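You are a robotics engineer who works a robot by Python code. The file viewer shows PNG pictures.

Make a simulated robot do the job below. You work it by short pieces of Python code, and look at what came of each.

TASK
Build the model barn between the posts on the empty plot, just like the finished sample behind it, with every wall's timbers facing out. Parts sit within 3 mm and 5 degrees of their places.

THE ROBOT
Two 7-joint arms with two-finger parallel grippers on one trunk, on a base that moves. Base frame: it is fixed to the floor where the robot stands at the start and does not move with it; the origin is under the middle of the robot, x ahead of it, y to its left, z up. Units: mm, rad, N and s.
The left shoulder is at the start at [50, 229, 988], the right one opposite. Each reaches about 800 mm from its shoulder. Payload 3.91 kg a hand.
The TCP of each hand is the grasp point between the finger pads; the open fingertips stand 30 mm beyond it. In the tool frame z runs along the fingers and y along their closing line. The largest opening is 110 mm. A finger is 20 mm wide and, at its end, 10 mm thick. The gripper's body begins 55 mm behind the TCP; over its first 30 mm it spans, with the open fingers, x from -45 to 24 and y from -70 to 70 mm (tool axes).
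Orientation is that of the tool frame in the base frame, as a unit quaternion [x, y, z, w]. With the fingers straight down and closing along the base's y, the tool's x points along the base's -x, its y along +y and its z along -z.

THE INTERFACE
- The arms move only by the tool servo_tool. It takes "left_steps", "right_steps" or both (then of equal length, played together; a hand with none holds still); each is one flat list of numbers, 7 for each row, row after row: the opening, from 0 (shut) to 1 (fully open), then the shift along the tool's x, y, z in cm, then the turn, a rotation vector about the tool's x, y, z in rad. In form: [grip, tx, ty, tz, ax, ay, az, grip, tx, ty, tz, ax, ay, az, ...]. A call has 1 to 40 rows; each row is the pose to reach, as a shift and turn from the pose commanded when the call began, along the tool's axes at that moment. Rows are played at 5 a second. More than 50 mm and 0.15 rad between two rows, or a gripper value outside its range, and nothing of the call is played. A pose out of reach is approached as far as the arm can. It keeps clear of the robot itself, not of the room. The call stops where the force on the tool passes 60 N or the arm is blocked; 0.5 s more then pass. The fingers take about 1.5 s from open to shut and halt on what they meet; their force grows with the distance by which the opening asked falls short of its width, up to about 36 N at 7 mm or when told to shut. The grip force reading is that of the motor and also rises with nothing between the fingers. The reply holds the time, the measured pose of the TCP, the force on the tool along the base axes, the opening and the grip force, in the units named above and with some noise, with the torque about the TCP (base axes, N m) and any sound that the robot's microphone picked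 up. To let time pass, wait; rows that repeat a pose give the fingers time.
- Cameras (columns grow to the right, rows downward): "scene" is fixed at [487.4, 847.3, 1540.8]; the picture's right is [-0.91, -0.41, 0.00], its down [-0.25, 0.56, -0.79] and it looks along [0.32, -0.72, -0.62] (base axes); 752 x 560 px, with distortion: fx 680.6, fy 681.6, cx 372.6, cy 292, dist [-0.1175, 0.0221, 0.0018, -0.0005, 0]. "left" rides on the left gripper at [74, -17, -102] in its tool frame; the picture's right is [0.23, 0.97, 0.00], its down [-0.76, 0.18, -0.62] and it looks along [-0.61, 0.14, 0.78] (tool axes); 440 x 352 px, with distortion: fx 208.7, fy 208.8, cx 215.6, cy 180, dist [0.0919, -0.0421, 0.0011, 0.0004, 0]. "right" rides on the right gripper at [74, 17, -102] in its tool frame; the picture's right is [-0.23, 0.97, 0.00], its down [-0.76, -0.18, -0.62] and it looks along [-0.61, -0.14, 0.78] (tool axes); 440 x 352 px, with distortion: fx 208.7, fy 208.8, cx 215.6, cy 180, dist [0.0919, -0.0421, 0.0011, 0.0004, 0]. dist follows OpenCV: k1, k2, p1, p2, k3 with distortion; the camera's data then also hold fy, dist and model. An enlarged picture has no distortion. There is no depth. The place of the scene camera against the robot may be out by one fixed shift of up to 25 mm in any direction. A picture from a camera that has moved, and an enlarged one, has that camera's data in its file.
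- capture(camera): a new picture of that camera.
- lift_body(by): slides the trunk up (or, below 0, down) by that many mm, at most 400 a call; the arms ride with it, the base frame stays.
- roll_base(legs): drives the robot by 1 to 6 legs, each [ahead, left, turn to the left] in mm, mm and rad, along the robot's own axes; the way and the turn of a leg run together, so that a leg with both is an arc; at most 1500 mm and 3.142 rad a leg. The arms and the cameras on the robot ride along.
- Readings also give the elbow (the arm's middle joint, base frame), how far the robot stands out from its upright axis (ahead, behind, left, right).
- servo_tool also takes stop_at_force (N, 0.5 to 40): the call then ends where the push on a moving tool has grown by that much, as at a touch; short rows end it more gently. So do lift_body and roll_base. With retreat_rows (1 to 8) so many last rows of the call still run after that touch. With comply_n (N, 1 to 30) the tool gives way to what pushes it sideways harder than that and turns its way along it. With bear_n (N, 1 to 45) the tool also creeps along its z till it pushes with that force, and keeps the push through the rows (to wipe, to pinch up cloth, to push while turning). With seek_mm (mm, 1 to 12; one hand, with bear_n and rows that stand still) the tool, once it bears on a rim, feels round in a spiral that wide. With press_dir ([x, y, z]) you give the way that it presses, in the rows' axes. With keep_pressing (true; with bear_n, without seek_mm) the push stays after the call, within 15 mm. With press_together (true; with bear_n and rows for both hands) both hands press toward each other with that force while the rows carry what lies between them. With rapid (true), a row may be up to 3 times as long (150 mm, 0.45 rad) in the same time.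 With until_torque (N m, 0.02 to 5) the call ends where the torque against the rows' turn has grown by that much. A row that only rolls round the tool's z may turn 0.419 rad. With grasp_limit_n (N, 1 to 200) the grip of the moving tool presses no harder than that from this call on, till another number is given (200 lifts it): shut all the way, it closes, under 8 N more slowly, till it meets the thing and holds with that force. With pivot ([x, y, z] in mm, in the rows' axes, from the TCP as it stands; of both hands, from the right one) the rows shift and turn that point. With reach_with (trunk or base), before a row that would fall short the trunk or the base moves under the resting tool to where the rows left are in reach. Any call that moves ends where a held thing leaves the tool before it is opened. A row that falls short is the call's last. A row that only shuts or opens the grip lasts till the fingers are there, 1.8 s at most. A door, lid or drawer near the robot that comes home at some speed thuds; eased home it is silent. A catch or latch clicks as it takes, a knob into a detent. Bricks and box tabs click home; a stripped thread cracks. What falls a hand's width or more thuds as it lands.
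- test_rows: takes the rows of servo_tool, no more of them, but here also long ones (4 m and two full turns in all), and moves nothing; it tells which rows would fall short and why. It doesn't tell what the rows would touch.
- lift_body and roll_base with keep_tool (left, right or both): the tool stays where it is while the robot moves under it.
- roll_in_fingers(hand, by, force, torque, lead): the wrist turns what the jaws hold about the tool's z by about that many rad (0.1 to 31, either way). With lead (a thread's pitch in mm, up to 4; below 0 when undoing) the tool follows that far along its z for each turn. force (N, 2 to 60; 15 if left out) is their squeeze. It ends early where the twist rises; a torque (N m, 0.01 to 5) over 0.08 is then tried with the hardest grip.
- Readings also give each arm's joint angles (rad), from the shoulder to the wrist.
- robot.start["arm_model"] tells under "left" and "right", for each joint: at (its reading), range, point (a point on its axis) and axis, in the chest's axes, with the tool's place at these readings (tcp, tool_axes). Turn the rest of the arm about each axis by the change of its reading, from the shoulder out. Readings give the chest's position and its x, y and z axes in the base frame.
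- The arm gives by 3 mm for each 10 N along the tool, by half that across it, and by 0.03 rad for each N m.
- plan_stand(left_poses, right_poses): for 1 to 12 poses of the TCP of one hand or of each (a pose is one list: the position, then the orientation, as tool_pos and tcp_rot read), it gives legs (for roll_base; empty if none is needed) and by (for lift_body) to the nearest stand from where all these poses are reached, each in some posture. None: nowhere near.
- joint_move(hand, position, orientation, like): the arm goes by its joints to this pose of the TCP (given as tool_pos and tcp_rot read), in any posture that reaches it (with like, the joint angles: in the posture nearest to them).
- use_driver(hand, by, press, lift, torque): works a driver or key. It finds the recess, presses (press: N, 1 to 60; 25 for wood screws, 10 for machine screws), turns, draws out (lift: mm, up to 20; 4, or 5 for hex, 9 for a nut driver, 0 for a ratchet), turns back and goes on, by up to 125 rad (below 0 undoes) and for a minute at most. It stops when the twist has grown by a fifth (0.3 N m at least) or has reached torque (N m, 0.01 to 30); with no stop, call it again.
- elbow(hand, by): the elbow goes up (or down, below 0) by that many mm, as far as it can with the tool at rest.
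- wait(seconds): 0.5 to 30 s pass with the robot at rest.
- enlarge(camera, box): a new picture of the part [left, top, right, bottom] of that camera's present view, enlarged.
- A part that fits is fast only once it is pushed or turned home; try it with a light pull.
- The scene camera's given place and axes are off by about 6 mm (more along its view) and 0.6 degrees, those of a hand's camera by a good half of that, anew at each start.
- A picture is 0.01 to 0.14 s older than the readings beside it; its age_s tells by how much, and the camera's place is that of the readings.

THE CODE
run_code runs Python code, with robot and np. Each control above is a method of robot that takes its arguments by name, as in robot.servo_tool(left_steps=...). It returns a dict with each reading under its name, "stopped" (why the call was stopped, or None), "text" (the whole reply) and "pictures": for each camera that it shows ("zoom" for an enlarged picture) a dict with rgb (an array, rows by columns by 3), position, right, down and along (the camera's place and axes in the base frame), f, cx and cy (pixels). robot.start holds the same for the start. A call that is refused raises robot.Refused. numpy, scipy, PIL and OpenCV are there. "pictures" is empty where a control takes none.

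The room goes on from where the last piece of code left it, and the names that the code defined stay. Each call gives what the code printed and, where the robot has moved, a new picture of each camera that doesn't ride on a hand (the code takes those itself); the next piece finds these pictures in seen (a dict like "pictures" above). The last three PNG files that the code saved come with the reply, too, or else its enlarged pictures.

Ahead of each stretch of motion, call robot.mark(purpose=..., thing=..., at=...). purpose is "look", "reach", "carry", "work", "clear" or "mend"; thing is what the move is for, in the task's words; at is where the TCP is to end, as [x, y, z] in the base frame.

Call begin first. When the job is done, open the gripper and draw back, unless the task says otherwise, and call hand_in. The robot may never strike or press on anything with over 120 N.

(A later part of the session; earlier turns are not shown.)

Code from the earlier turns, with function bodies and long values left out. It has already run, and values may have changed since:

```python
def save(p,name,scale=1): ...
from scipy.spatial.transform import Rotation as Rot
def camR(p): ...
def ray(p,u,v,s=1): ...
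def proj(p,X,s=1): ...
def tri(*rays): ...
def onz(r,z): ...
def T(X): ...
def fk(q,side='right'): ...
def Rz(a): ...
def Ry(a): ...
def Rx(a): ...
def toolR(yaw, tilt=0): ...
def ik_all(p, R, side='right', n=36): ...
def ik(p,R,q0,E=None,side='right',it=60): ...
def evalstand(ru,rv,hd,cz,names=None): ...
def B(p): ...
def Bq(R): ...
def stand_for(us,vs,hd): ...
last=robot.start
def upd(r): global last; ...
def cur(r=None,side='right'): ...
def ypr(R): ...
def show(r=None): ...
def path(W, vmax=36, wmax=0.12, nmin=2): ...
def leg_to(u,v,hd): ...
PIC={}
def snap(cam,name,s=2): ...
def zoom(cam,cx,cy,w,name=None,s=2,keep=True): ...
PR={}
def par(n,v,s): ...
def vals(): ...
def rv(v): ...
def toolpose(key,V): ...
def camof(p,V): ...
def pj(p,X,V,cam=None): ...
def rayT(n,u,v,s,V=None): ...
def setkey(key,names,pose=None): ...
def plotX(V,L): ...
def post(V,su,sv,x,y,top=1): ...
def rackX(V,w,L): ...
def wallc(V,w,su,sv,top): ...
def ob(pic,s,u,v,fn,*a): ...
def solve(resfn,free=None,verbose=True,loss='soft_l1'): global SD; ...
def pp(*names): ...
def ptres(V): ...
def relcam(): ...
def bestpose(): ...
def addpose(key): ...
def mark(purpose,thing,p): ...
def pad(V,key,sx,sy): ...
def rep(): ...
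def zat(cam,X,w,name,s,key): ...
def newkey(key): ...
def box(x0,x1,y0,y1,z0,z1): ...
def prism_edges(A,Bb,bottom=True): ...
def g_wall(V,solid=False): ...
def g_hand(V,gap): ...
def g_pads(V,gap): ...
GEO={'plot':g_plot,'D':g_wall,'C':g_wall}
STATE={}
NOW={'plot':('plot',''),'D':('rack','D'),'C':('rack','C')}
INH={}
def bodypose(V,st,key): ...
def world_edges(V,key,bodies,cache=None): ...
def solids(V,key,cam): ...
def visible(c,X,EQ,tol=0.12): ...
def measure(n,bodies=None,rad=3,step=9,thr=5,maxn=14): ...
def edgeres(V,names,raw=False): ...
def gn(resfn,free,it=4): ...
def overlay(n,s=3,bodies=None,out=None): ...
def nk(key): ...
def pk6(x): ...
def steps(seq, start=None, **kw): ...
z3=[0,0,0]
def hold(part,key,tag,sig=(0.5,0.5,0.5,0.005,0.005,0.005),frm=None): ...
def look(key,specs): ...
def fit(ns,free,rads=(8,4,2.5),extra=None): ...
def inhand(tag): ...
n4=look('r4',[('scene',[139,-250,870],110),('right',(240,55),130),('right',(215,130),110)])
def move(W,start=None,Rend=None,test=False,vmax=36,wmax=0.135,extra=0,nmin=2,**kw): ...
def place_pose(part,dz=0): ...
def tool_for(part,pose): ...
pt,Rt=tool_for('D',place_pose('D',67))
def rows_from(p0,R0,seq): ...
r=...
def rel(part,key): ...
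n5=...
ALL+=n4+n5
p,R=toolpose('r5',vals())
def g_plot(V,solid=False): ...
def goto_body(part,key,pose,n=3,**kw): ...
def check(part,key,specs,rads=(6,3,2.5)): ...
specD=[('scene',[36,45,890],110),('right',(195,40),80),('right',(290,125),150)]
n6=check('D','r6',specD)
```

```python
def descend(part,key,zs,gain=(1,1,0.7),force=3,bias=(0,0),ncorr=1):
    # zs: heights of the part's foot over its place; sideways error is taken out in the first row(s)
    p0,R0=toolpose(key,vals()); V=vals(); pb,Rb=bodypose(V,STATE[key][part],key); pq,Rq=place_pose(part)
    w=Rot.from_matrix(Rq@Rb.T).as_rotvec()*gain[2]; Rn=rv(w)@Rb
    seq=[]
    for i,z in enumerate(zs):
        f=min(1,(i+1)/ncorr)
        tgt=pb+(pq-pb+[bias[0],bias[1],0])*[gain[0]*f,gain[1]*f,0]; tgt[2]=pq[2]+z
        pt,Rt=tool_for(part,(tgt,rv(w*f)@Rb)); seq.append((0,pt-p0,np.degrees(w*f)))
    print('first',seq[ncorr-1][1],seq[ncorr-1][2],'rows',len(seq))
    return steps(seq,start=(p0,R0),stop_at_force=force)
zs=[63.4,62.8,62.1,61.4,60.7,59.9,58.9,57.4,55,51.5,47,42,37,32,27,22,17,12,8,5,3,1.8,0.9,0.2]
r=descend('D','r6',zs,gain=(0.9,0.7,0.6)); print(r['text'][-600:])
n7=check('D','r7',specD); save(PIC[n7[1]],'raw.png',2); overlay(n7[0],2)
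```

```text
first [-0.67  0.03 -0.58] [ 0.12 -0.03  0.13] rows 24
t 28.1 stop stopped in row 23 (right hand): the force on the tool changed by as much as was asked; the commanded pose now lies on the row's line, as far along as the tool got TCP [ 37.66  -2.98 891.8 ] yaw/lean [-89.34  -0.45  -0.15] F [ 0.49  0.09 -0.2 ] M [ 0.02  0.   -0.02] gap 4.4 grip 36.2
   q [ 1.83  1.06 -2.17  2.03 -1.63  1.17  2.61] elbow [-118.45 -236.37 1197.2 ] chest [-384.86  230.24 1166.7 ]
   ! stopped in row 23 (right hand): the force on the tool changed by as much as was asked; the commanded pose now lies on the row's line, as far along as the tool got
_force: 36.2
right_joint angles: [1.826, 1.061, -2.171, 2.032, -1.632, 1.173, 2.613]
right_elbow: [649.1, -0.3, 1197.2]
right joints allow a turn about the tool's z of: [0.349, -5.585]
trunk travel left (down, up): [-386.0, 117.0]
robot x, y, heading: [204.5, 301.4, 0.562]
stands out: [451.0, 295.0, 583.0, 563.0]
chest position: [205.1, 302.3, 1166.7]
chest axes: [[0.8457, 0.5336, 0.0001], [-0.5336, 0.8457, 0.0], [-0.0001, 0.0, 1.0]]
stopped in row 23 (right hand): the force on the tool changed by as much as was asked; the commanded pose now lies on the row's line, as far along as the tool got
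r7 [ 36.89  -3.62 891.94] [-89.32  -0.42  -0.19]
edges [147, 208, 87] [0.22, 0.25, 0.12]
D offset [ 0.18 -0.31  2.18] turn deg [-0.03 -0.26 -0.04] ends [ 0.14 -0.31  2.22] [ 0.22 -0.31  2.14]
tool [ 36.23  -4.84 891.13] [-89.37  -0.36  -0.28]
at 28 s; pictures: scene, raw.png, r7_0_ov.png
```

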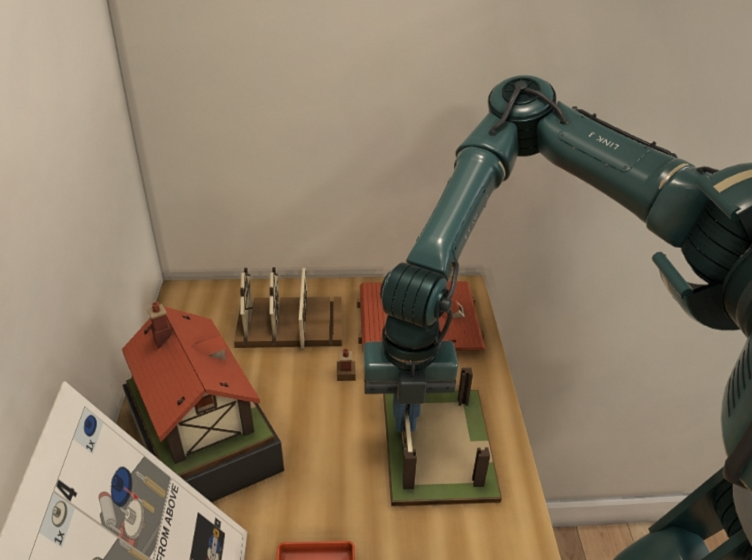

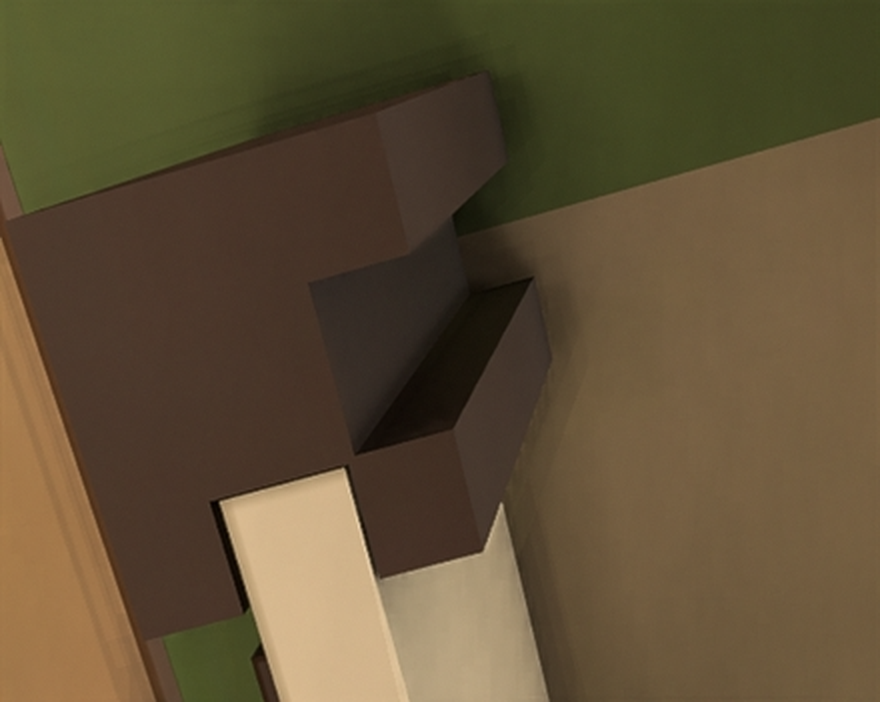

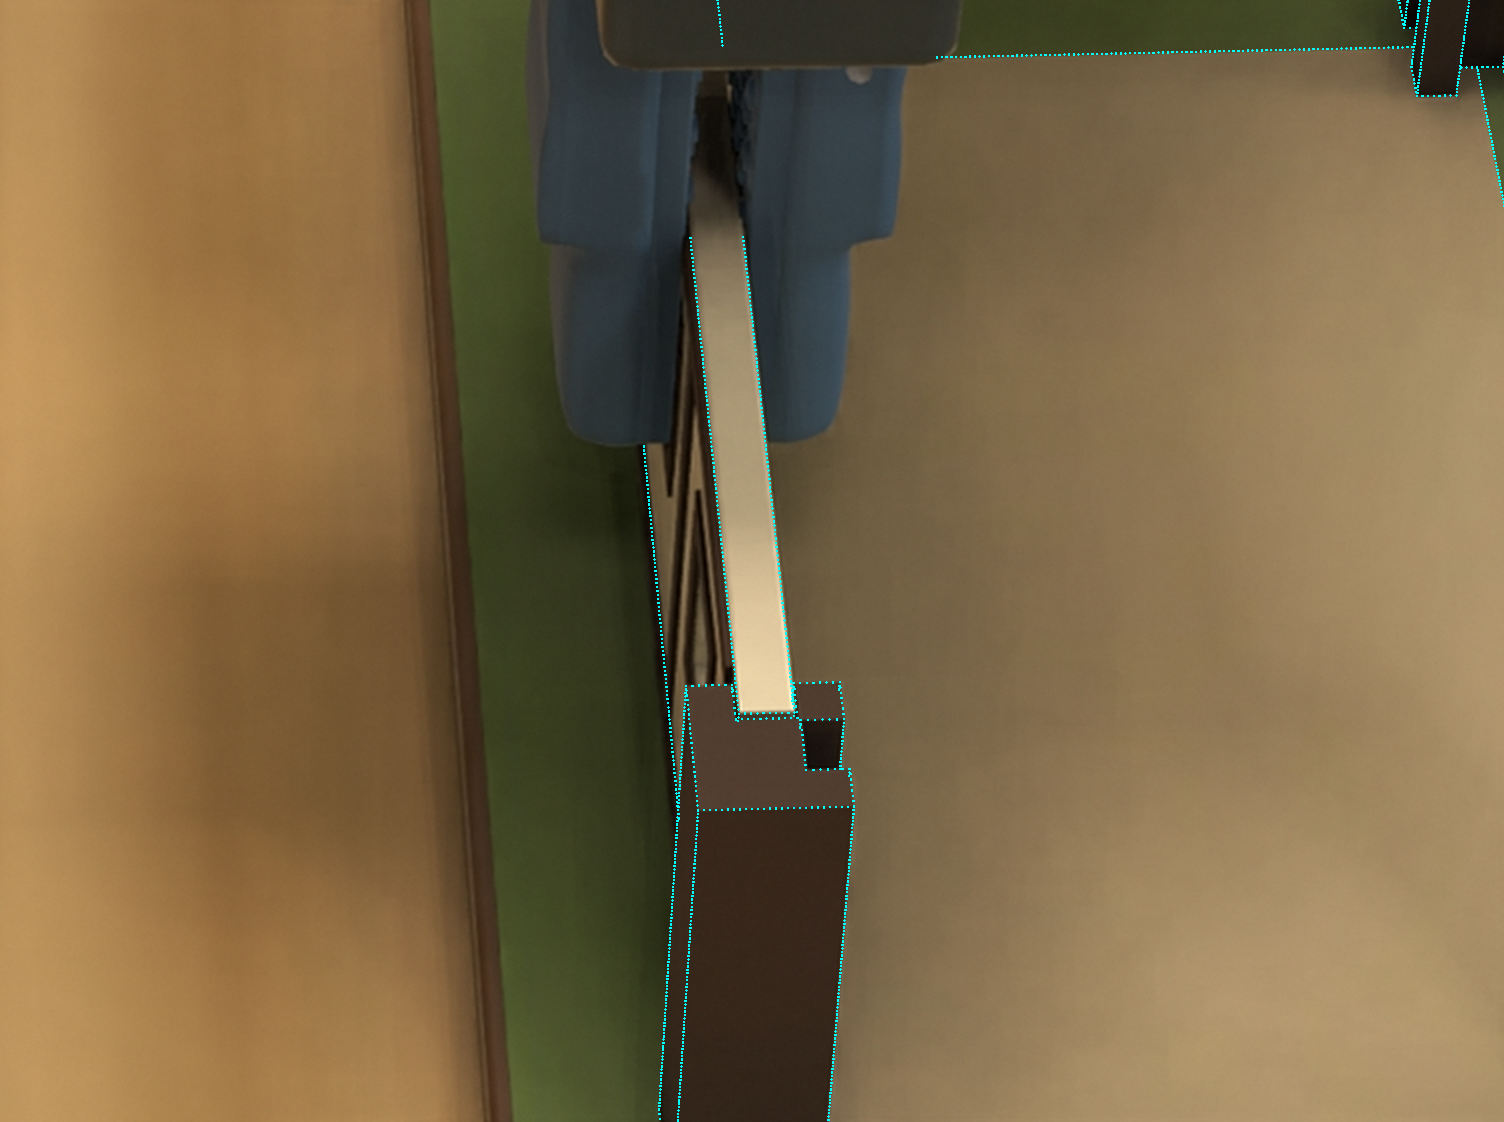

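```python
r=steps([(0,[0,0,-z],z3) for z in (1,2,2.8,3.5,4.0)],stop_at_force=8)
n8=check('D','r8',specD)
```

```text
t 29.8 stop stopped in row 5 (right hand): the force on the tool changed by as much as was asked; the commanded pose now lies on the row's line, as far along as the tool got TCP [ 37.53  -3.03 891.8 ] yaw/lean [-89.34  -0.45  -0.15] F [-0.58 -0.5   0.8 ] M [ 0.04  0.   -0.02] gap 4.4 grip 36.0
   q [ 1.82  1.06 -2.17  2.03 -1.63  1.18  2.61] elbow [-117.29 -235.37 1194.2 ] chest [-384.86  230.24 1166.7 ]
   ! stopped in row 5 (right hand): the force on the tool changed by as much as was asked; the commanded pose now lies on the row's line, as far along as the tool got
r8 [ 36.76  -3.66 891.94] [-89.31  -0.43  -0.2 ]
edges [144, 201, 85] [0.23, 0.2, 0.11]
D offset [ 0.02 -0.34  2.19] turn deg [-0.04 -0.28 -0.03] ends [-0.01 -0.34  2.24] [ 0.05 -0.34  2.15]
tool [ 36.04  -4.87 891.14] [-89.36  -0.38  -0.27]
at 30 s; pictures: scene, 103_zoom.png, 104_zoom.png, 105_zoom.png
```

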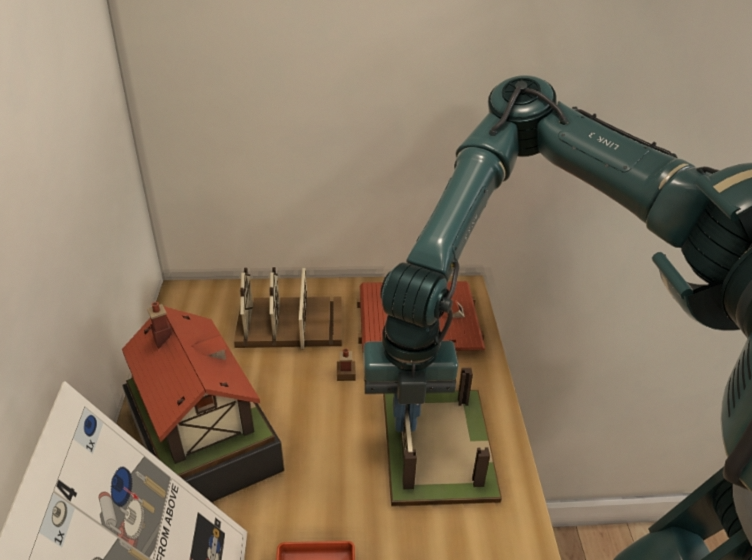

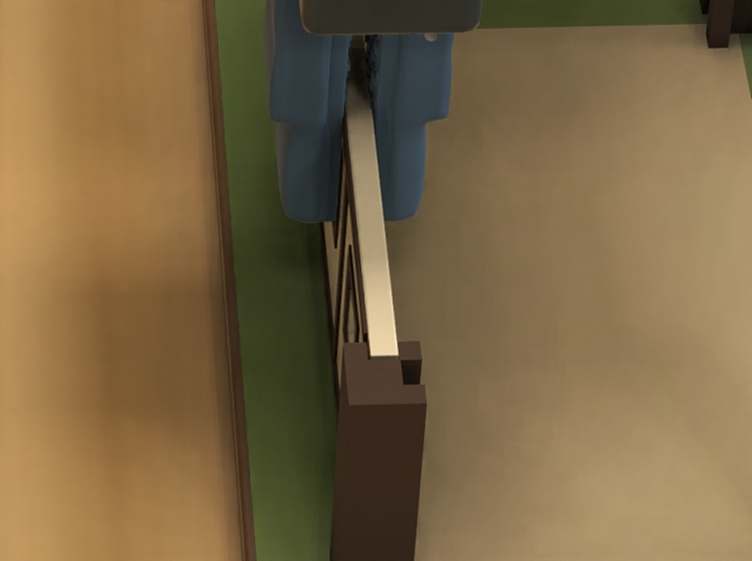

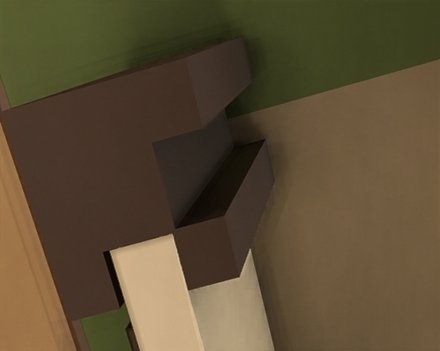

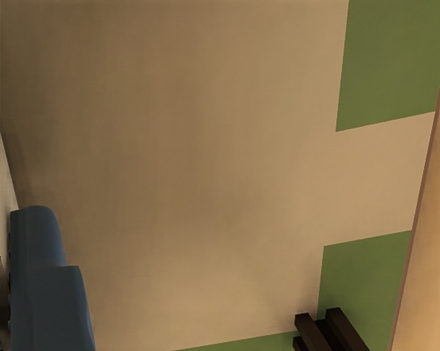

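```python
V=vals()
for q in [(1100,634),(300,645)]: print('table edge',onz(rayT('s2',*q,2),820.3))
for q in [(900,797),(400,868)]: print('table edge hand',onz(rayT('r2b',*q,3),820.3))
print('tri edge', [onz(rayT('roof2',*q,2),820.3) for q in [(1450,80),(10,98)]])
# camera housing: corners seen in s2 / s3
def intool(key,X): p,R=toolpose(key,vals()); return R.T@(X-p)
def onplane(r,P,n): o,d=r; return o+d*((np.array(P)-o)@n)/(d@n)
p,R=toolpose('r3',V)
for y in (10,): 
    o,d=rayT('s3',610,272,2); print('housing low corner ray',[intool('r3',o+d*t) for t in (940,950,960,970,980)])
# gables
def gp(n,u,v,s,uu): return onplane(rayT(n,u,v,s),[uu,-262,0],Rz(0.62)[:,0])
for nm,rs in {'B apex':[('r2g',524,900,3),('rack2',579,130,2)],'B apex2':[('r2g',605,885,3),('rack2',542,131,2)],'A apex':[('r2g',1250,762,3),('rack2',227,135,2)]}.items():
    print(nm,tri(*[rayT(*a) for a in rs]))
uB=184.33+45.1-2.5
for nm,a in {'tip':('rack2',573,631,2),'tipfar':('r1rack',474,824,3),'apex':('rack2',579,130,2),'pegfoot':('rack2',575,417,2),'edge top':('r2g',348,146,3),'edge low':('r2g',120,80,3),'pegfoot2':('r2g',432,366,3),'pegfoot3':('r2g',458,504,3),'pegtop':('r2g',495,522,3),'pegtop2':('r2g',508,402,3),'shoulder':('r3g',886,22,3)}.items(): print(nm,gp(*a,uB)-[0,-261.8,V['rz']])
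print([gp('r2g',*q,3,uB+2.5)-[0,-261.8,V['rz']] for q in [(555,418),(548,510)]])
```

```text
table edge [ 112.88 -389.27  820.3 ]
table edge [ 218.17 -388.22  820.3 ]
table edge hand [ 150.98 -391.65  820.3 ]
table edge hand [  94.44 -390.59  820.3 ]
tri edge [array([-132.59, -392.06,  820.3 ]), array([  93.97, -390.27,  820.3 ])]
housing low corner ray [array([ 101.  ,   11.48, -107.61]), array([  92.99,   11.83, -101.63]), array([ 84.97,  12.18, -95.66]), array([ 76.96,  12.53, -89.69]), array([ 68.95,  12.88, -83.72])]
B apex (array([ 226.58, -261.49,  925.79]), array([0.18, 0.18]))
B apex2 (array([ 231.43, -261.14,  926.12]), array([0.04, 0.04]))
A apex (array([ 271.67, -261.05,  925.83]), array([0.07, 0.07]))
tip [226.38  50.78  59.43]
tipfar [227.49 -51.52  60.6 ]
apex [226.94  -1.37 100.05]
pegfoot [226.61  29.23  77.04]
edge top [226.48  41.65  60.02]
edge low [226.48  41.7    6.26]
pegfoot2 [226.6   30.02  77.2 ]
pegfoot3 [226.69  22.31  83.44]
pegtop [226.68  22.53  88.9 ]
pegtop2 [226.6   30.01  88.47]
shoulder [226.48  41.64  60.03]
[array([229.12,  28.76,  89.71]), array([229.18,  23.21,  90.57])]
at 30 s; pictures: none, as the robot has not moved
```

```python
for n,v,s in [('gl',41.65,.5),('gs',60,.7),('gt',51.5,1),('gh',101.2,1),('k0',22.3,1),('k1',30,1),('kh',88.7,1)]: par(n,v,s)
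def g_gable(V,solid=False):
    t,l,s,tp,h,k0,k1,kh=[V[k] for k in ('wt','gl','gs','gt','gh','k0','k1','kh')]
    zs=lambda y:h-(h-s)*y/tp
    if solid:
        return [box(-t,t,-l,l,0,s),np.array([[x,y,z] for x in (-t,t) for y,z in ((-tp,s),(tp,s),(0,h))]),box(-t,t,k0,k1,s+10,kh+1.5),box(-t,t,-k1,-k0,s+10,kh+1.5)]
    E=[]
    for x in (-t,t):
        for m in (1,-1):
            E+=[[(x,m*l,0),(x,m*l,s)],[(x,m*l,s),(x,m*tp,s)],[(x,m*tp,s),(x,m*k1,zs(k1))],[(x,m*k0,zs(k0)),(x,0,h)],[(x,m*k0,zs(k0)),(x,m*k0,kh)],[(x,m*k1,zs(k1)),(x,m*k1,kh)]]
        E.append([(x,-l,0),(x,l,0)])
    for y,z in [(l,0),(-l,0),(tp,s),(-tp,s),(0,h),(k1,zs(k1)),(-k1,zs(k1))]: E.append([(-t,y,z),(t,y,z)])
    return np.array(E,float)
GEO['A']=GEO['B']=g_gable
par('Bu',229.1,2);par('Bv',-261.5,2);par('Au',274.2,2);par('Av',-261,2);par('Byaw',.62,.3);par('Ayaw',.62,.3)
for k in STATE: STATE[k].update(A=('rack','A'),B=('rack','B'))
NOW.update(A=('rack','A'),B=('rack','B'))
ALL+=['r2g','r3g']+n6+n8
gfree=['gl','gs','gt','gh','k0','k1','Bu','Bv','Au','Av','Byaw','Ayaw','Alean','Blean']
fit(['rack2','r1rack','r2g','r3g','s2'],gfree,rads=(4,2.5)); pp(*gfree)
def place_pose(part,dz=0):
    V=vals(); L,y={'D':([V['a'],0],180),'C':([-V['a'],0],0),'A':([0,V['b']],-90),'B':([0,-V['b']],90)}[part]
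    return plotX(V,[*L,dz+2.1])[0],Rz(V['pyaw']+y)
def release(part,key,tag):
    V=vals(); INH[tag]=bodypose(V,NOW[part],key)
    for k,s in zip(pk6(tag),(.5,.5,.5,.005,.005,.005)): par(k,0,s)
    NOW[part]=('free',tag)
p,R=toolpose('r8',vals()); V=vals()
mark('clear','back wall with three windows',[p[0],p[1],935])
r=steps([(20,z3,z3)]); release('D','r8','fD')
mark('reach','front wall with the door',[V['Cu'],V['Cv'],885])
r=move([[p[0],p[1],922,-89.4,0,20],[52,-35,950,-89.4,0,20],[170,-237,950,-89.4,0,20],[V['Cu'],V['Cv'],922,-89.38,0,20],[V['Cu'],V['Cv'],885,-89.38,0,16]],start=(p,R),vmax=36)
newkey('r9'); STATE['r9']=dict(NOW)
n9=look('r9',[('scene',[184,-250,870],110),('right',(240,55),130),('right',(120,70),150),('right',(215,130),110)])
fit(n9,nk('r9')); V=vals(); p,R=toolpose('r9',V); print(p,ypr(R),'wall-tool',rackX(V,'C',[0,0,V['wh']])[0]-p)
overlay(n9[0],2); overlay(n9[2],2);overlay(n9[1],2)
```

```text
edges [392, 147, 194, 69, 182] [0.19, 0.29, 0.54, 0.46, 0.24]
gl=41.71±0.04  gs=60.09±0.05  gt=51.61±0.06  gh=100.45±0.04  k0=22.21±0.03  k1=29.97±0.02  Bu=229.48±0.03  Bv=-261.83±0.02  Au=274.46±0.05  Av=-261.15±0.03  Byaw=0.66±0.02  Ayaw=0.68±0.03  Alean=-0.02±0.03  Blean=-0.06±0.02
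t 30.3 stop None TCP [ 37.44  -2.98 891.8 ] yaw/lean [-89.34  -0.45  -0.15] F [ 0.77 -0.48 -0.4 ] M [ 0.    0.03 -0.03] gap 19.5 grip 0.0
   q [ 1.82  1.06 -2.17  2.03 -1.63  1.18  2.61] elbow [-117.29 -235.37 1194.2 ] chest [-384.81  230.33 1166.7 ]
14 rows: every row is in reach
t 33.5 stop None TCP [ 184.63 -261.69  884.3 ] yaw/lean [-89.18   0.13   0.22] F [ 0.45 -0.44 -0.4 ] M [-0.01  0.   -0.01] gap 16.6 grip 0.1
   q [ 1.6   0.99 -2.06  0.86 -1.25  1.24  1.48] elbow [ -97.1  -219.52 1167.4 ] chest [-384.36  229.22 1168.  ]
r9 [ 184.46 -261.92  884.7 ] [-89.18   0.12   0.29]
edges [179, 49, 91, 28] [0.22, 0.22, 0.36, 0.14]
[ 184.78 -261.36  884.64] [-89.26   0.14   0.16] wall-tool [-0.46 -0.93  0.01]
at 34 s; pictures: scene, r9_0_ov.png, r9_2_ov.png, r9_1_ov.png
```

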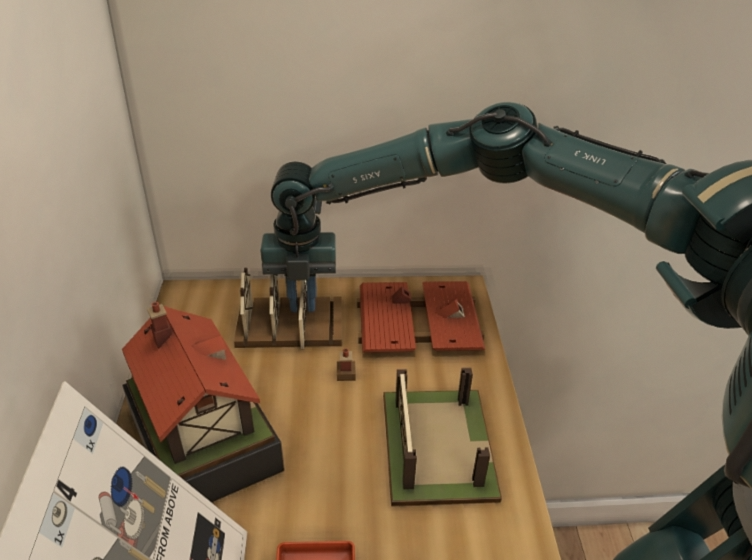

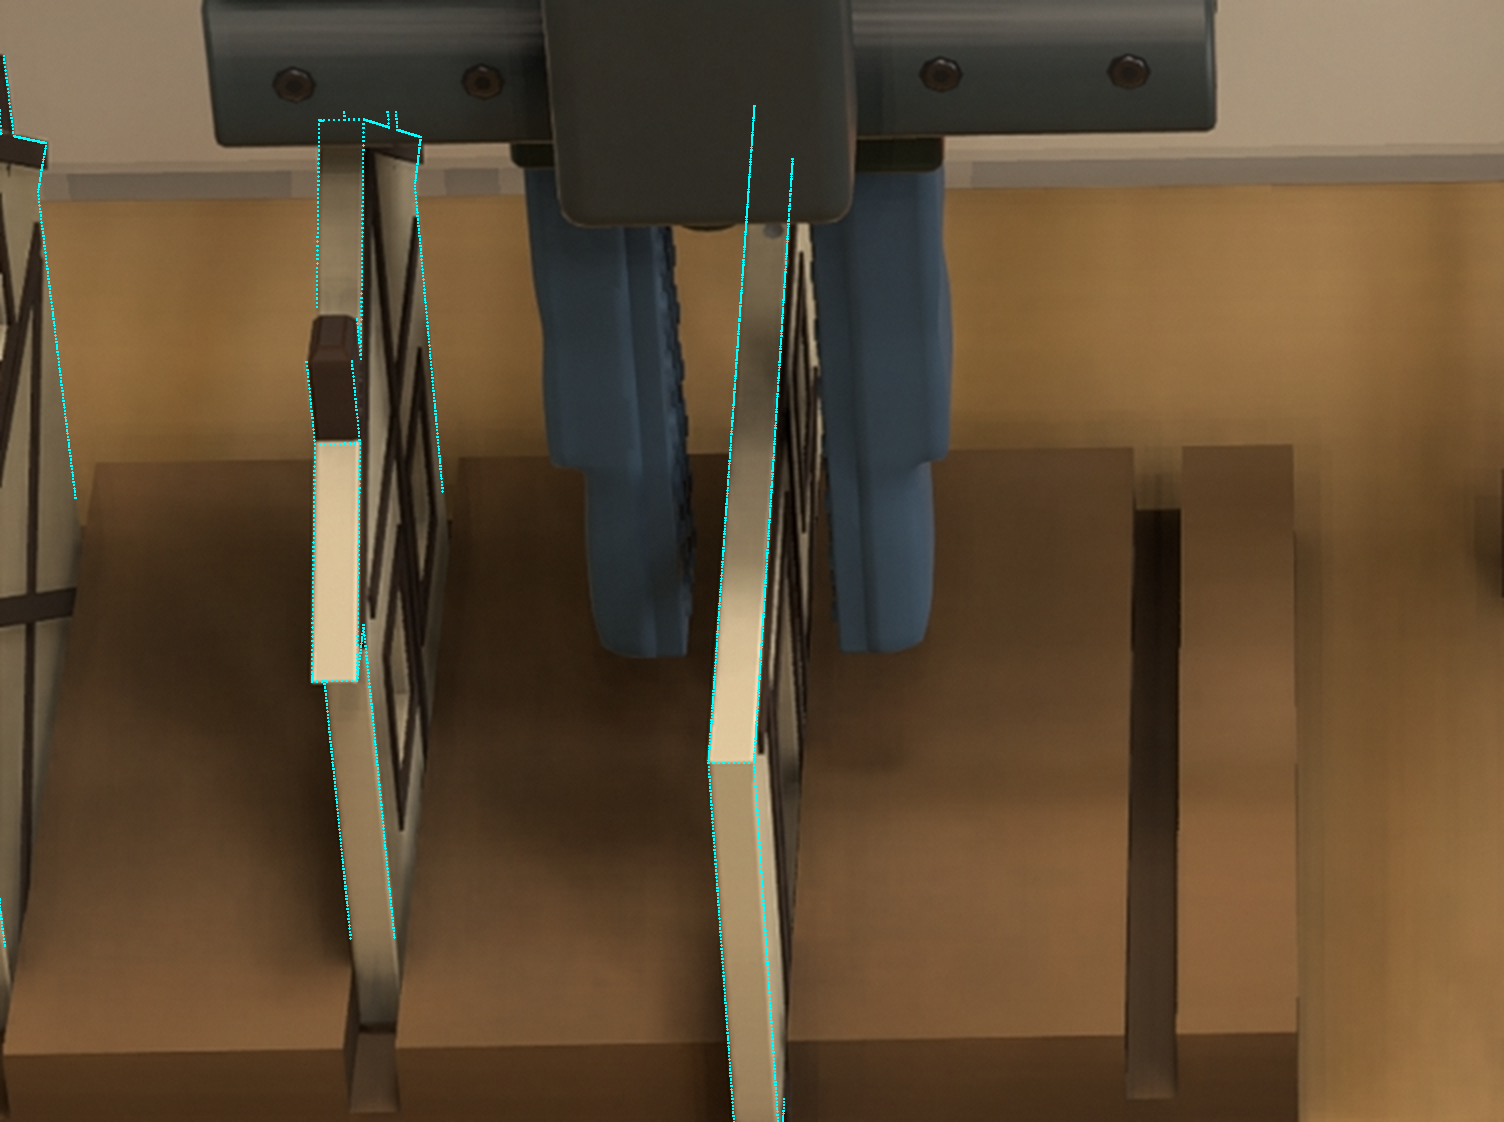

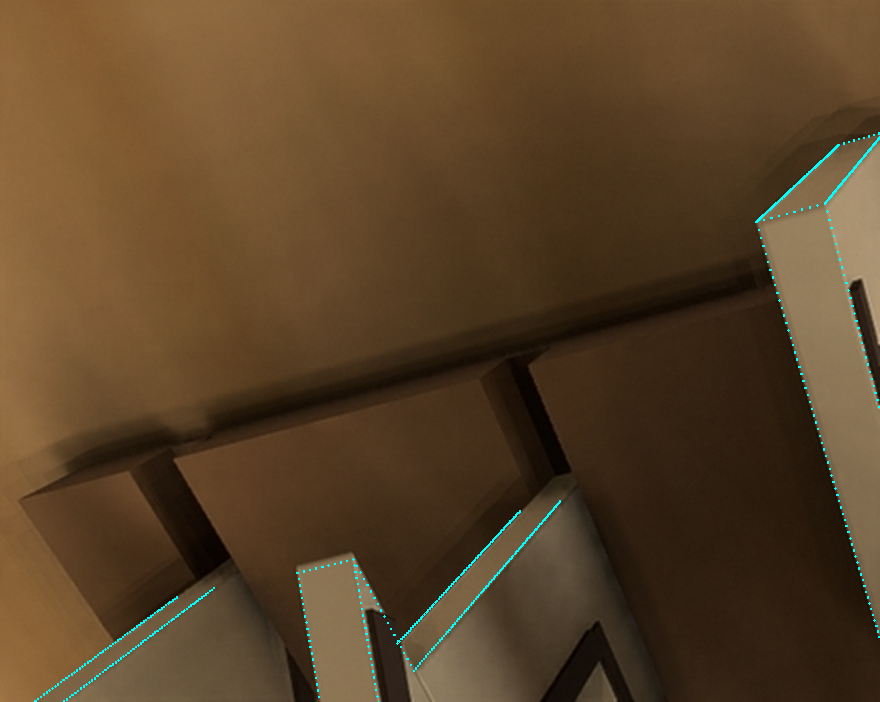

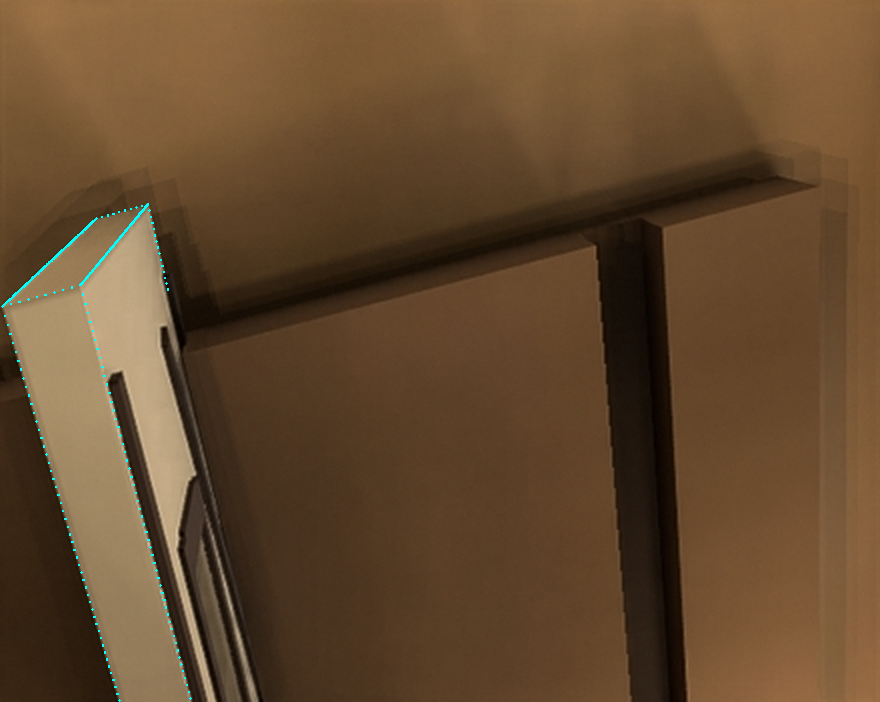

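```python
def g_hand(V,gap):
    g=gap/2; S=[box(-25,25,-71,71,-90,-54),box(-46,27,-62,62,-135,-84),box(-47,0,-20,20,-135,-54),box(-45,45,-45,45,-260,-130),box(-15,15,g-2,g+22,-55,-46),box(-15,15,-g-22,-g+2,-55,-46)]
    for s in (1,-1): S+= [box(-10.5,10.5,s*(g-.3),s*(g+12.5),0,30.6),box(-10.5,10.5,s*(g-.3),s*(g+17),-55,8)]
    return S
ALL+=n9
steps([(10,[-0.4,0,0],z3),(0,[-0.4,0,0],z3),(0,[-0.4,0,0],z3)])
newkey('r10'); STATE['r10']=dict(NOW); hold('C','r10','hC',sig=(1,1,1,.01,.01,.01))
n10=look('r10',[('scene',[184,-250,870],110),('right',(240,55),130),('right',(120,120),150),('right',(215,130),110)])
fit(n10,nk('r10')+pk6('hC')); print(inhand('hC')[0]); print(inhand('hC')[1]*1000)
assert 3.5<last['right_finger_gap']<6
pt,Rt=tool_for('C',place_pose('C',64.5)); print(pt,ypr(Rt)); p,R=toolpose('r10',vals())
mark('carry','front wall with the door',tool_for('C',place_pose('C',0))[0])
r=move([[p[0],p[1],925,-89.3,0,0],[170,-245,970,-89.4,0,0],[-40,-20,976,-89.4,0,0],[*pt,-89.4,0,0]],start=(p,R),Rend=Rt,vmax=32,extra=1)
if r:
    specC=[('scene',[-54,45,890],110),('right',(195,40),80),('right',(130,110),150)]
    n11=check('C','r11',specC,rads=(10,5,2.5)); overlay(n11[0],2); overlay(n11[1],2); overlay(n11[2],2)
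```

```text
t 34.7 stop None TCP [ 184.31 -261.2   884.9 ] yaw/lean [-89.18   0.17   0.38] F [ 0.36 -0.18 -0.5 ] M [-0.03 -0.02 -0.03] gap 4.4 grip 36.0
   q [ 1.61  0.99 -2.06  0.87 -1.25  1.24  1.49] elbow [ -99.99 -221.56 1165.2 ] chest [-384.36  229.22 1167.9 ]
r10 [ 184.02 -261.15  884.69] [-89.2    0.12   0.29]
edges [180, 48, 115, 28] [0.22, 0.14, 0.35, 0.07]
[ 0.5  -0.11 58.58]
[[    1.64 -1000.       1.41]
 [ -999.98    -1.63     5.58]
 [   -5.58    -1.42  -999.98]]
[-53.55  -4.11 953.53] [-89.29   0.32   0.08]
18 rows: every row is in reach
t 38.5 stop None TCP [-53.56  -4.33 955.2 ] yaw/lean [-89.19   0.38  -0.17] F [ 0.94 -0.12 -0.1 ] M [0.02 0.01 0.  ] gap 4.4 grip 35.8
   q [ 1.99  1.28 -2.11  2.4  -1.59  1.39  2.75] elbow [-177.72 -270.54 1200.2 ] chest [-385.31  231.13 1165.6 ]
r11 [-53.17  -4.52 954.77] [-89.16   0.31  -0.1 ]
edges [236, 173, 159] [0.15, 0.39, 0.37]
C offset [ 0.75 -0.01 65.49] turn deg [ 0.08  0.06 -0.05] ends [ 0.8  -0.01 65.58] [ 0.69 -0.01 65.4 ]
tool [-52.75  -4.19 954.52] [-89.34   0.38   0.01]
at 39 s; pictures: scene, r11_0_ov.png, r11_1_ov.png, r11_2_ov.png
```

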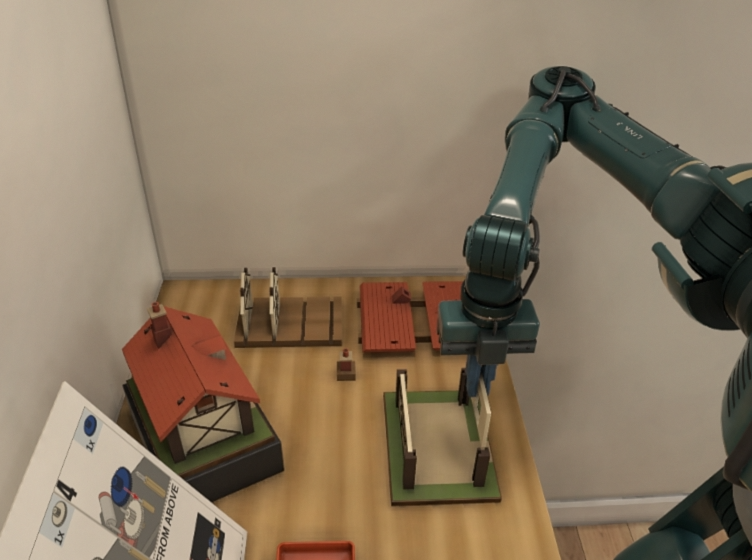

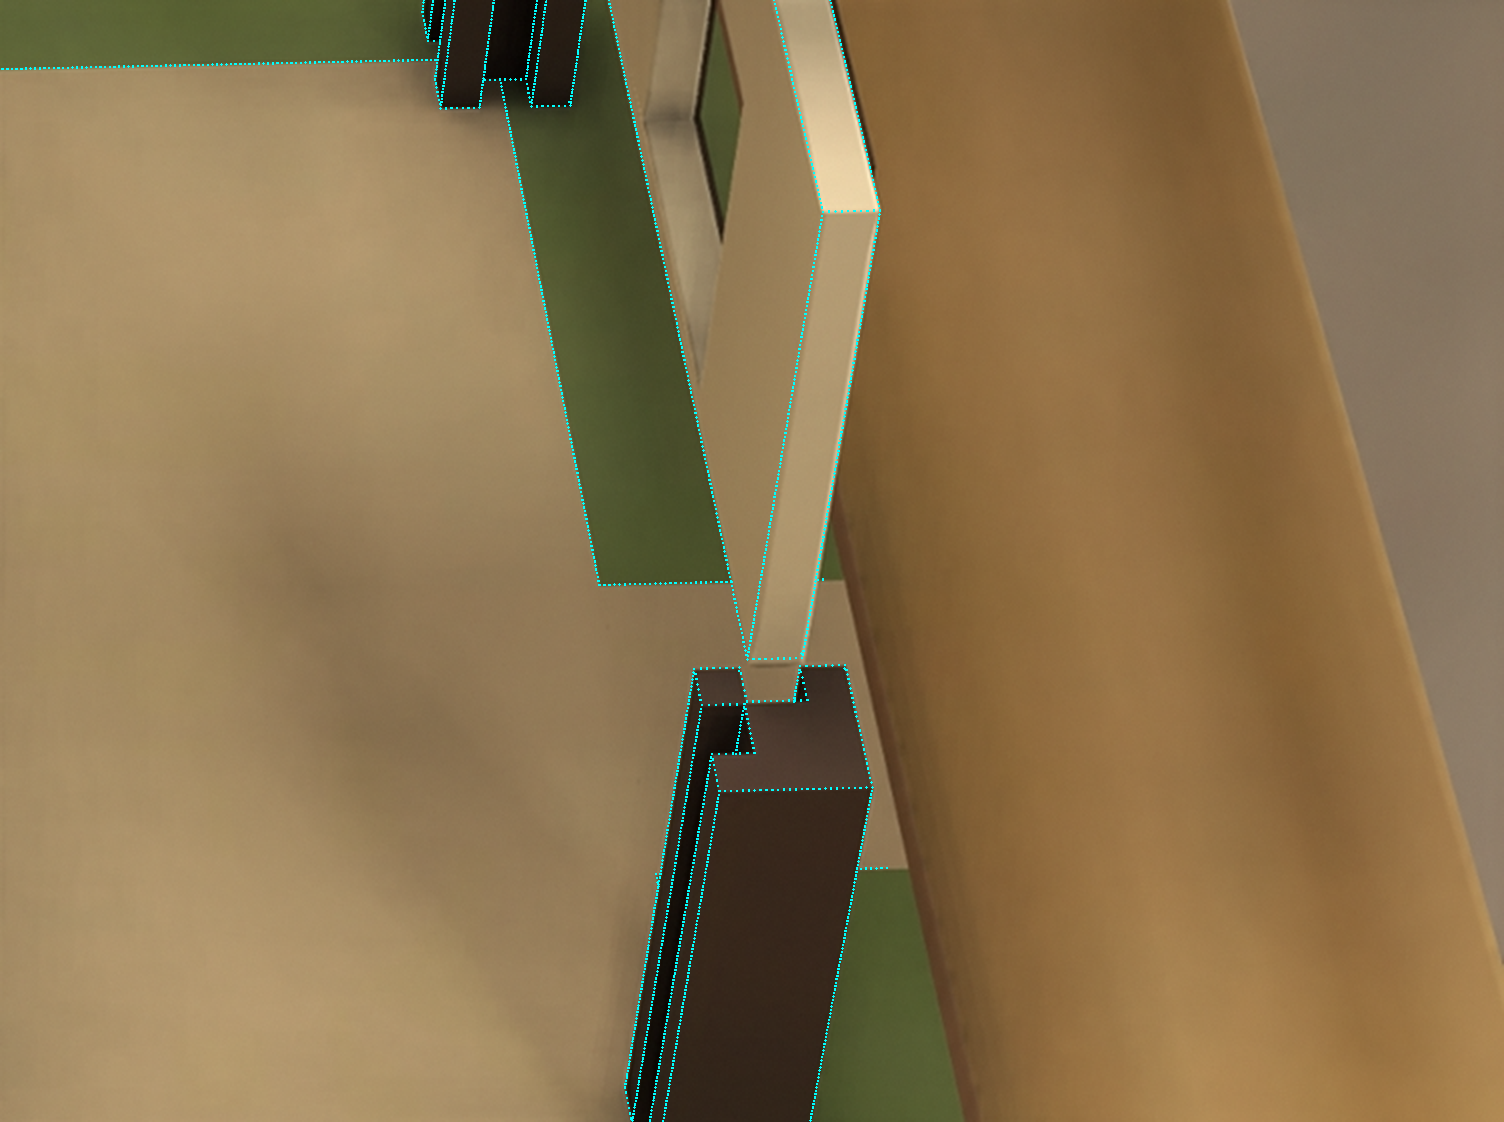

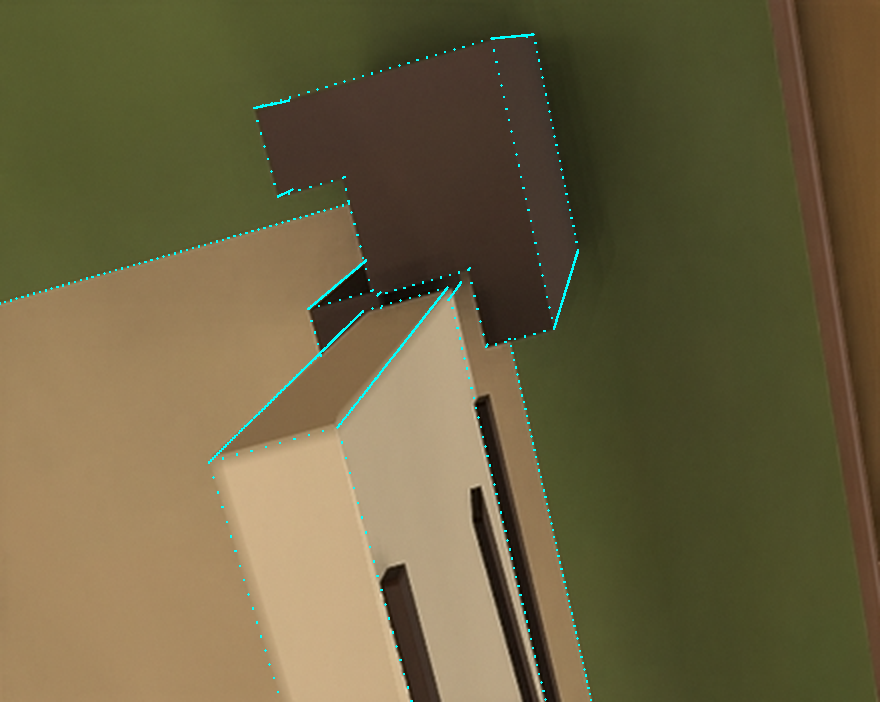

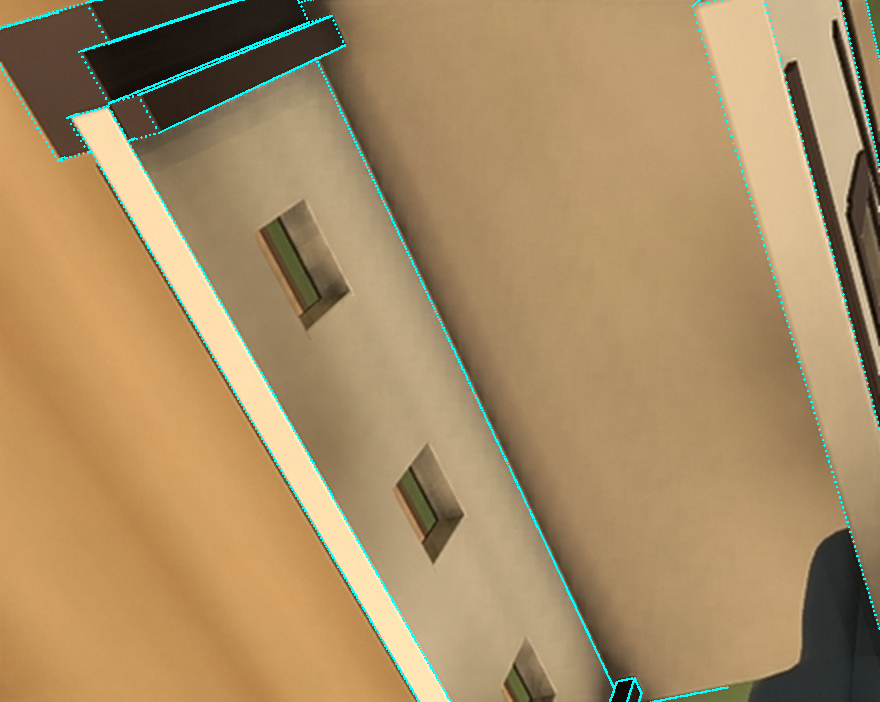

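```python
for it in range(2):
    fit(n11,nk('r11')+pk6('hC')+pk6('fD'),rads=(4,2.5)); rel('C','r11'); print(inhand('hC')[0]); print(inhand('hC')[1]*1000)
rel('D','r11')
print('r10 res',[round(float(np.median(np.abs(edgeres(vals(),[n],True)))),2) for n in n10])
overlay(n11[1],2); overlay(n10[1],2); overlay(n10[0],1)
```

```text
edges [239, 173, 159] [0.14, 0.16, 0.11]
C offset [ 0.73  0.13 64.87] turn deg [0.33 0.11 0.04] ends [ 0.68  0.13 65.26] [ 0.77  0.13 64.48]
[ 0.3  -0.26 60.01]
[[   0.82 -999.99    4.93]
 [-999.99   -0.8     4.21]
 [  -4.2    -4.94 -999.98]]
edges [239, 173, 159] [0.14, 0.15, 0.11]
C offset [ 0.73  0.13 64.88] turn deg [0.33 0.11 0.04] ends [ 0.68  0.13 65.27] [ 0.77  0.13 64.49]
[ 0.3  -0.26 60.  ]
[[   0.87 -999.99    4.94]
 [-999.99   -0.84    4.19]
 [  -4.18   -4.95 -999.98]]
D offset [-0.15 -0.4   0.23] turn deg [-0.09  0.13 -0.02] ends [-0.17 -0.4   0.33] [-0.12 -0.4   0.12]
r10 res [0.32, 0.33, 0.36, 0.3]
at 39 s; pictures: r11_1_ov.png, r10_1_ov.png, r10_0_ov.png
```

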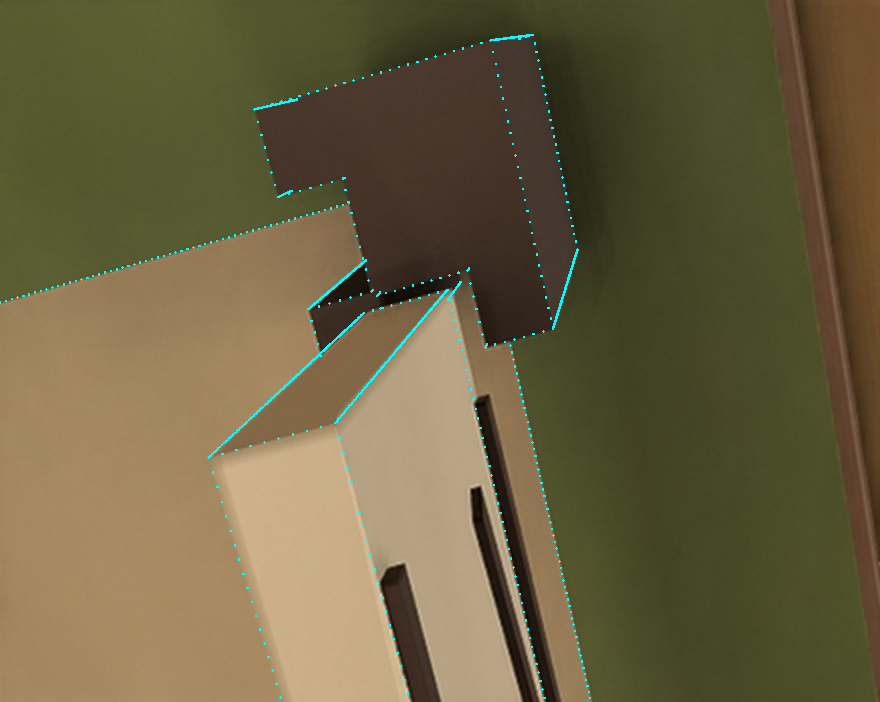

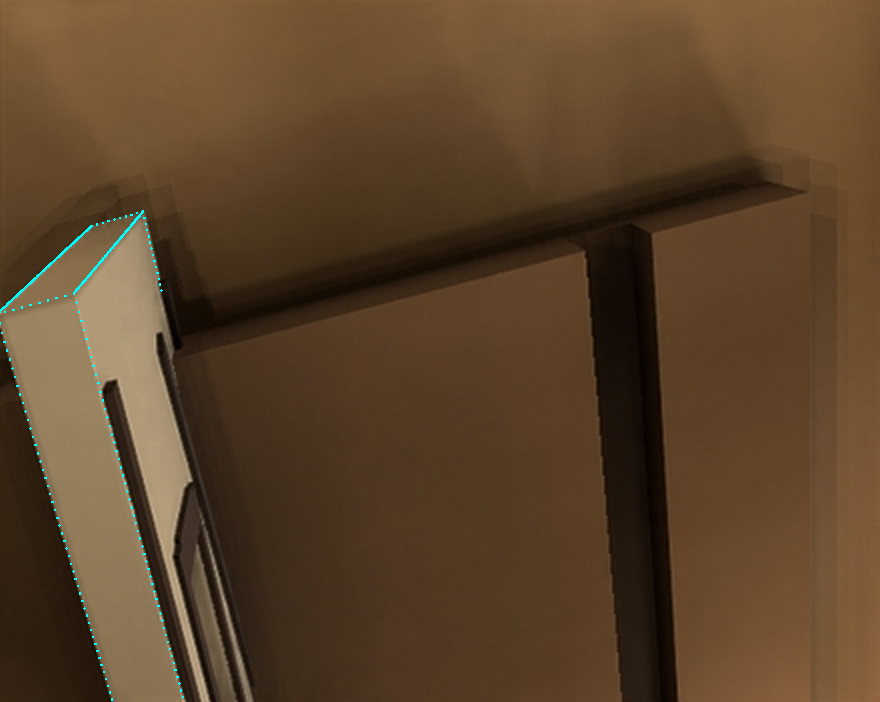

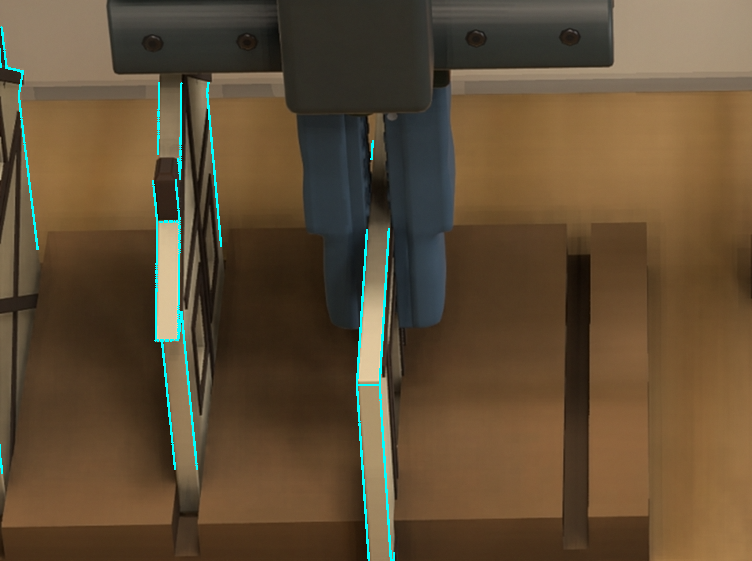

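```python
zs=[64.0,63.1,62.3,61.5,60.7,59.9,59,57.6,55,51.5,47,42,37,32,27,22,17,12,7.5,4,2,0.8,-0.2,-1.2,-2.0]
r=descend('C','r11',zs,gain=(0.9,0.8,0.6),force=5)
n12=check('C','r12',specC); save(PIC[n12[1]],'raw.png',2); overlay(n12[0],1)
```

```text
first [-0.73  0.1  -0.88] [-0.2  -0.07 -0.02] rows 25
t 43.9 stop None TCP [-53.61  -3.97 890.8 ] yaw/lean [-89.18   0.29   0.18] F [-1.21  0.48  2.6 ] M [-0.19 -0.01  0.  ] gap 4.4 grip 36.4
   q [ 1.72  1.25 -2.09  2.35 -1.81  1.27  2.79] elbow [-166.44 -267.7  1175.3 ] chest [-385.22  230.42 1167.5 ]
r12 [-54.29  -4.26 890.89] [-89.19   0.31   0.17]
edges [169, 164, 132] [0.13, 0.23, 0.21]
C offset [ 0.23  0.09 -0.02] turn deg [0.13 0.02 0.02] ends [0.2  0.09 0.13] [ 0.25  0.09 -0.17]
tool [-53.52  -4.15 890.44] [-89.32   0.26   0.16]
at 44 s; pictures: scene, raw.png, r12_0_ov.png
```

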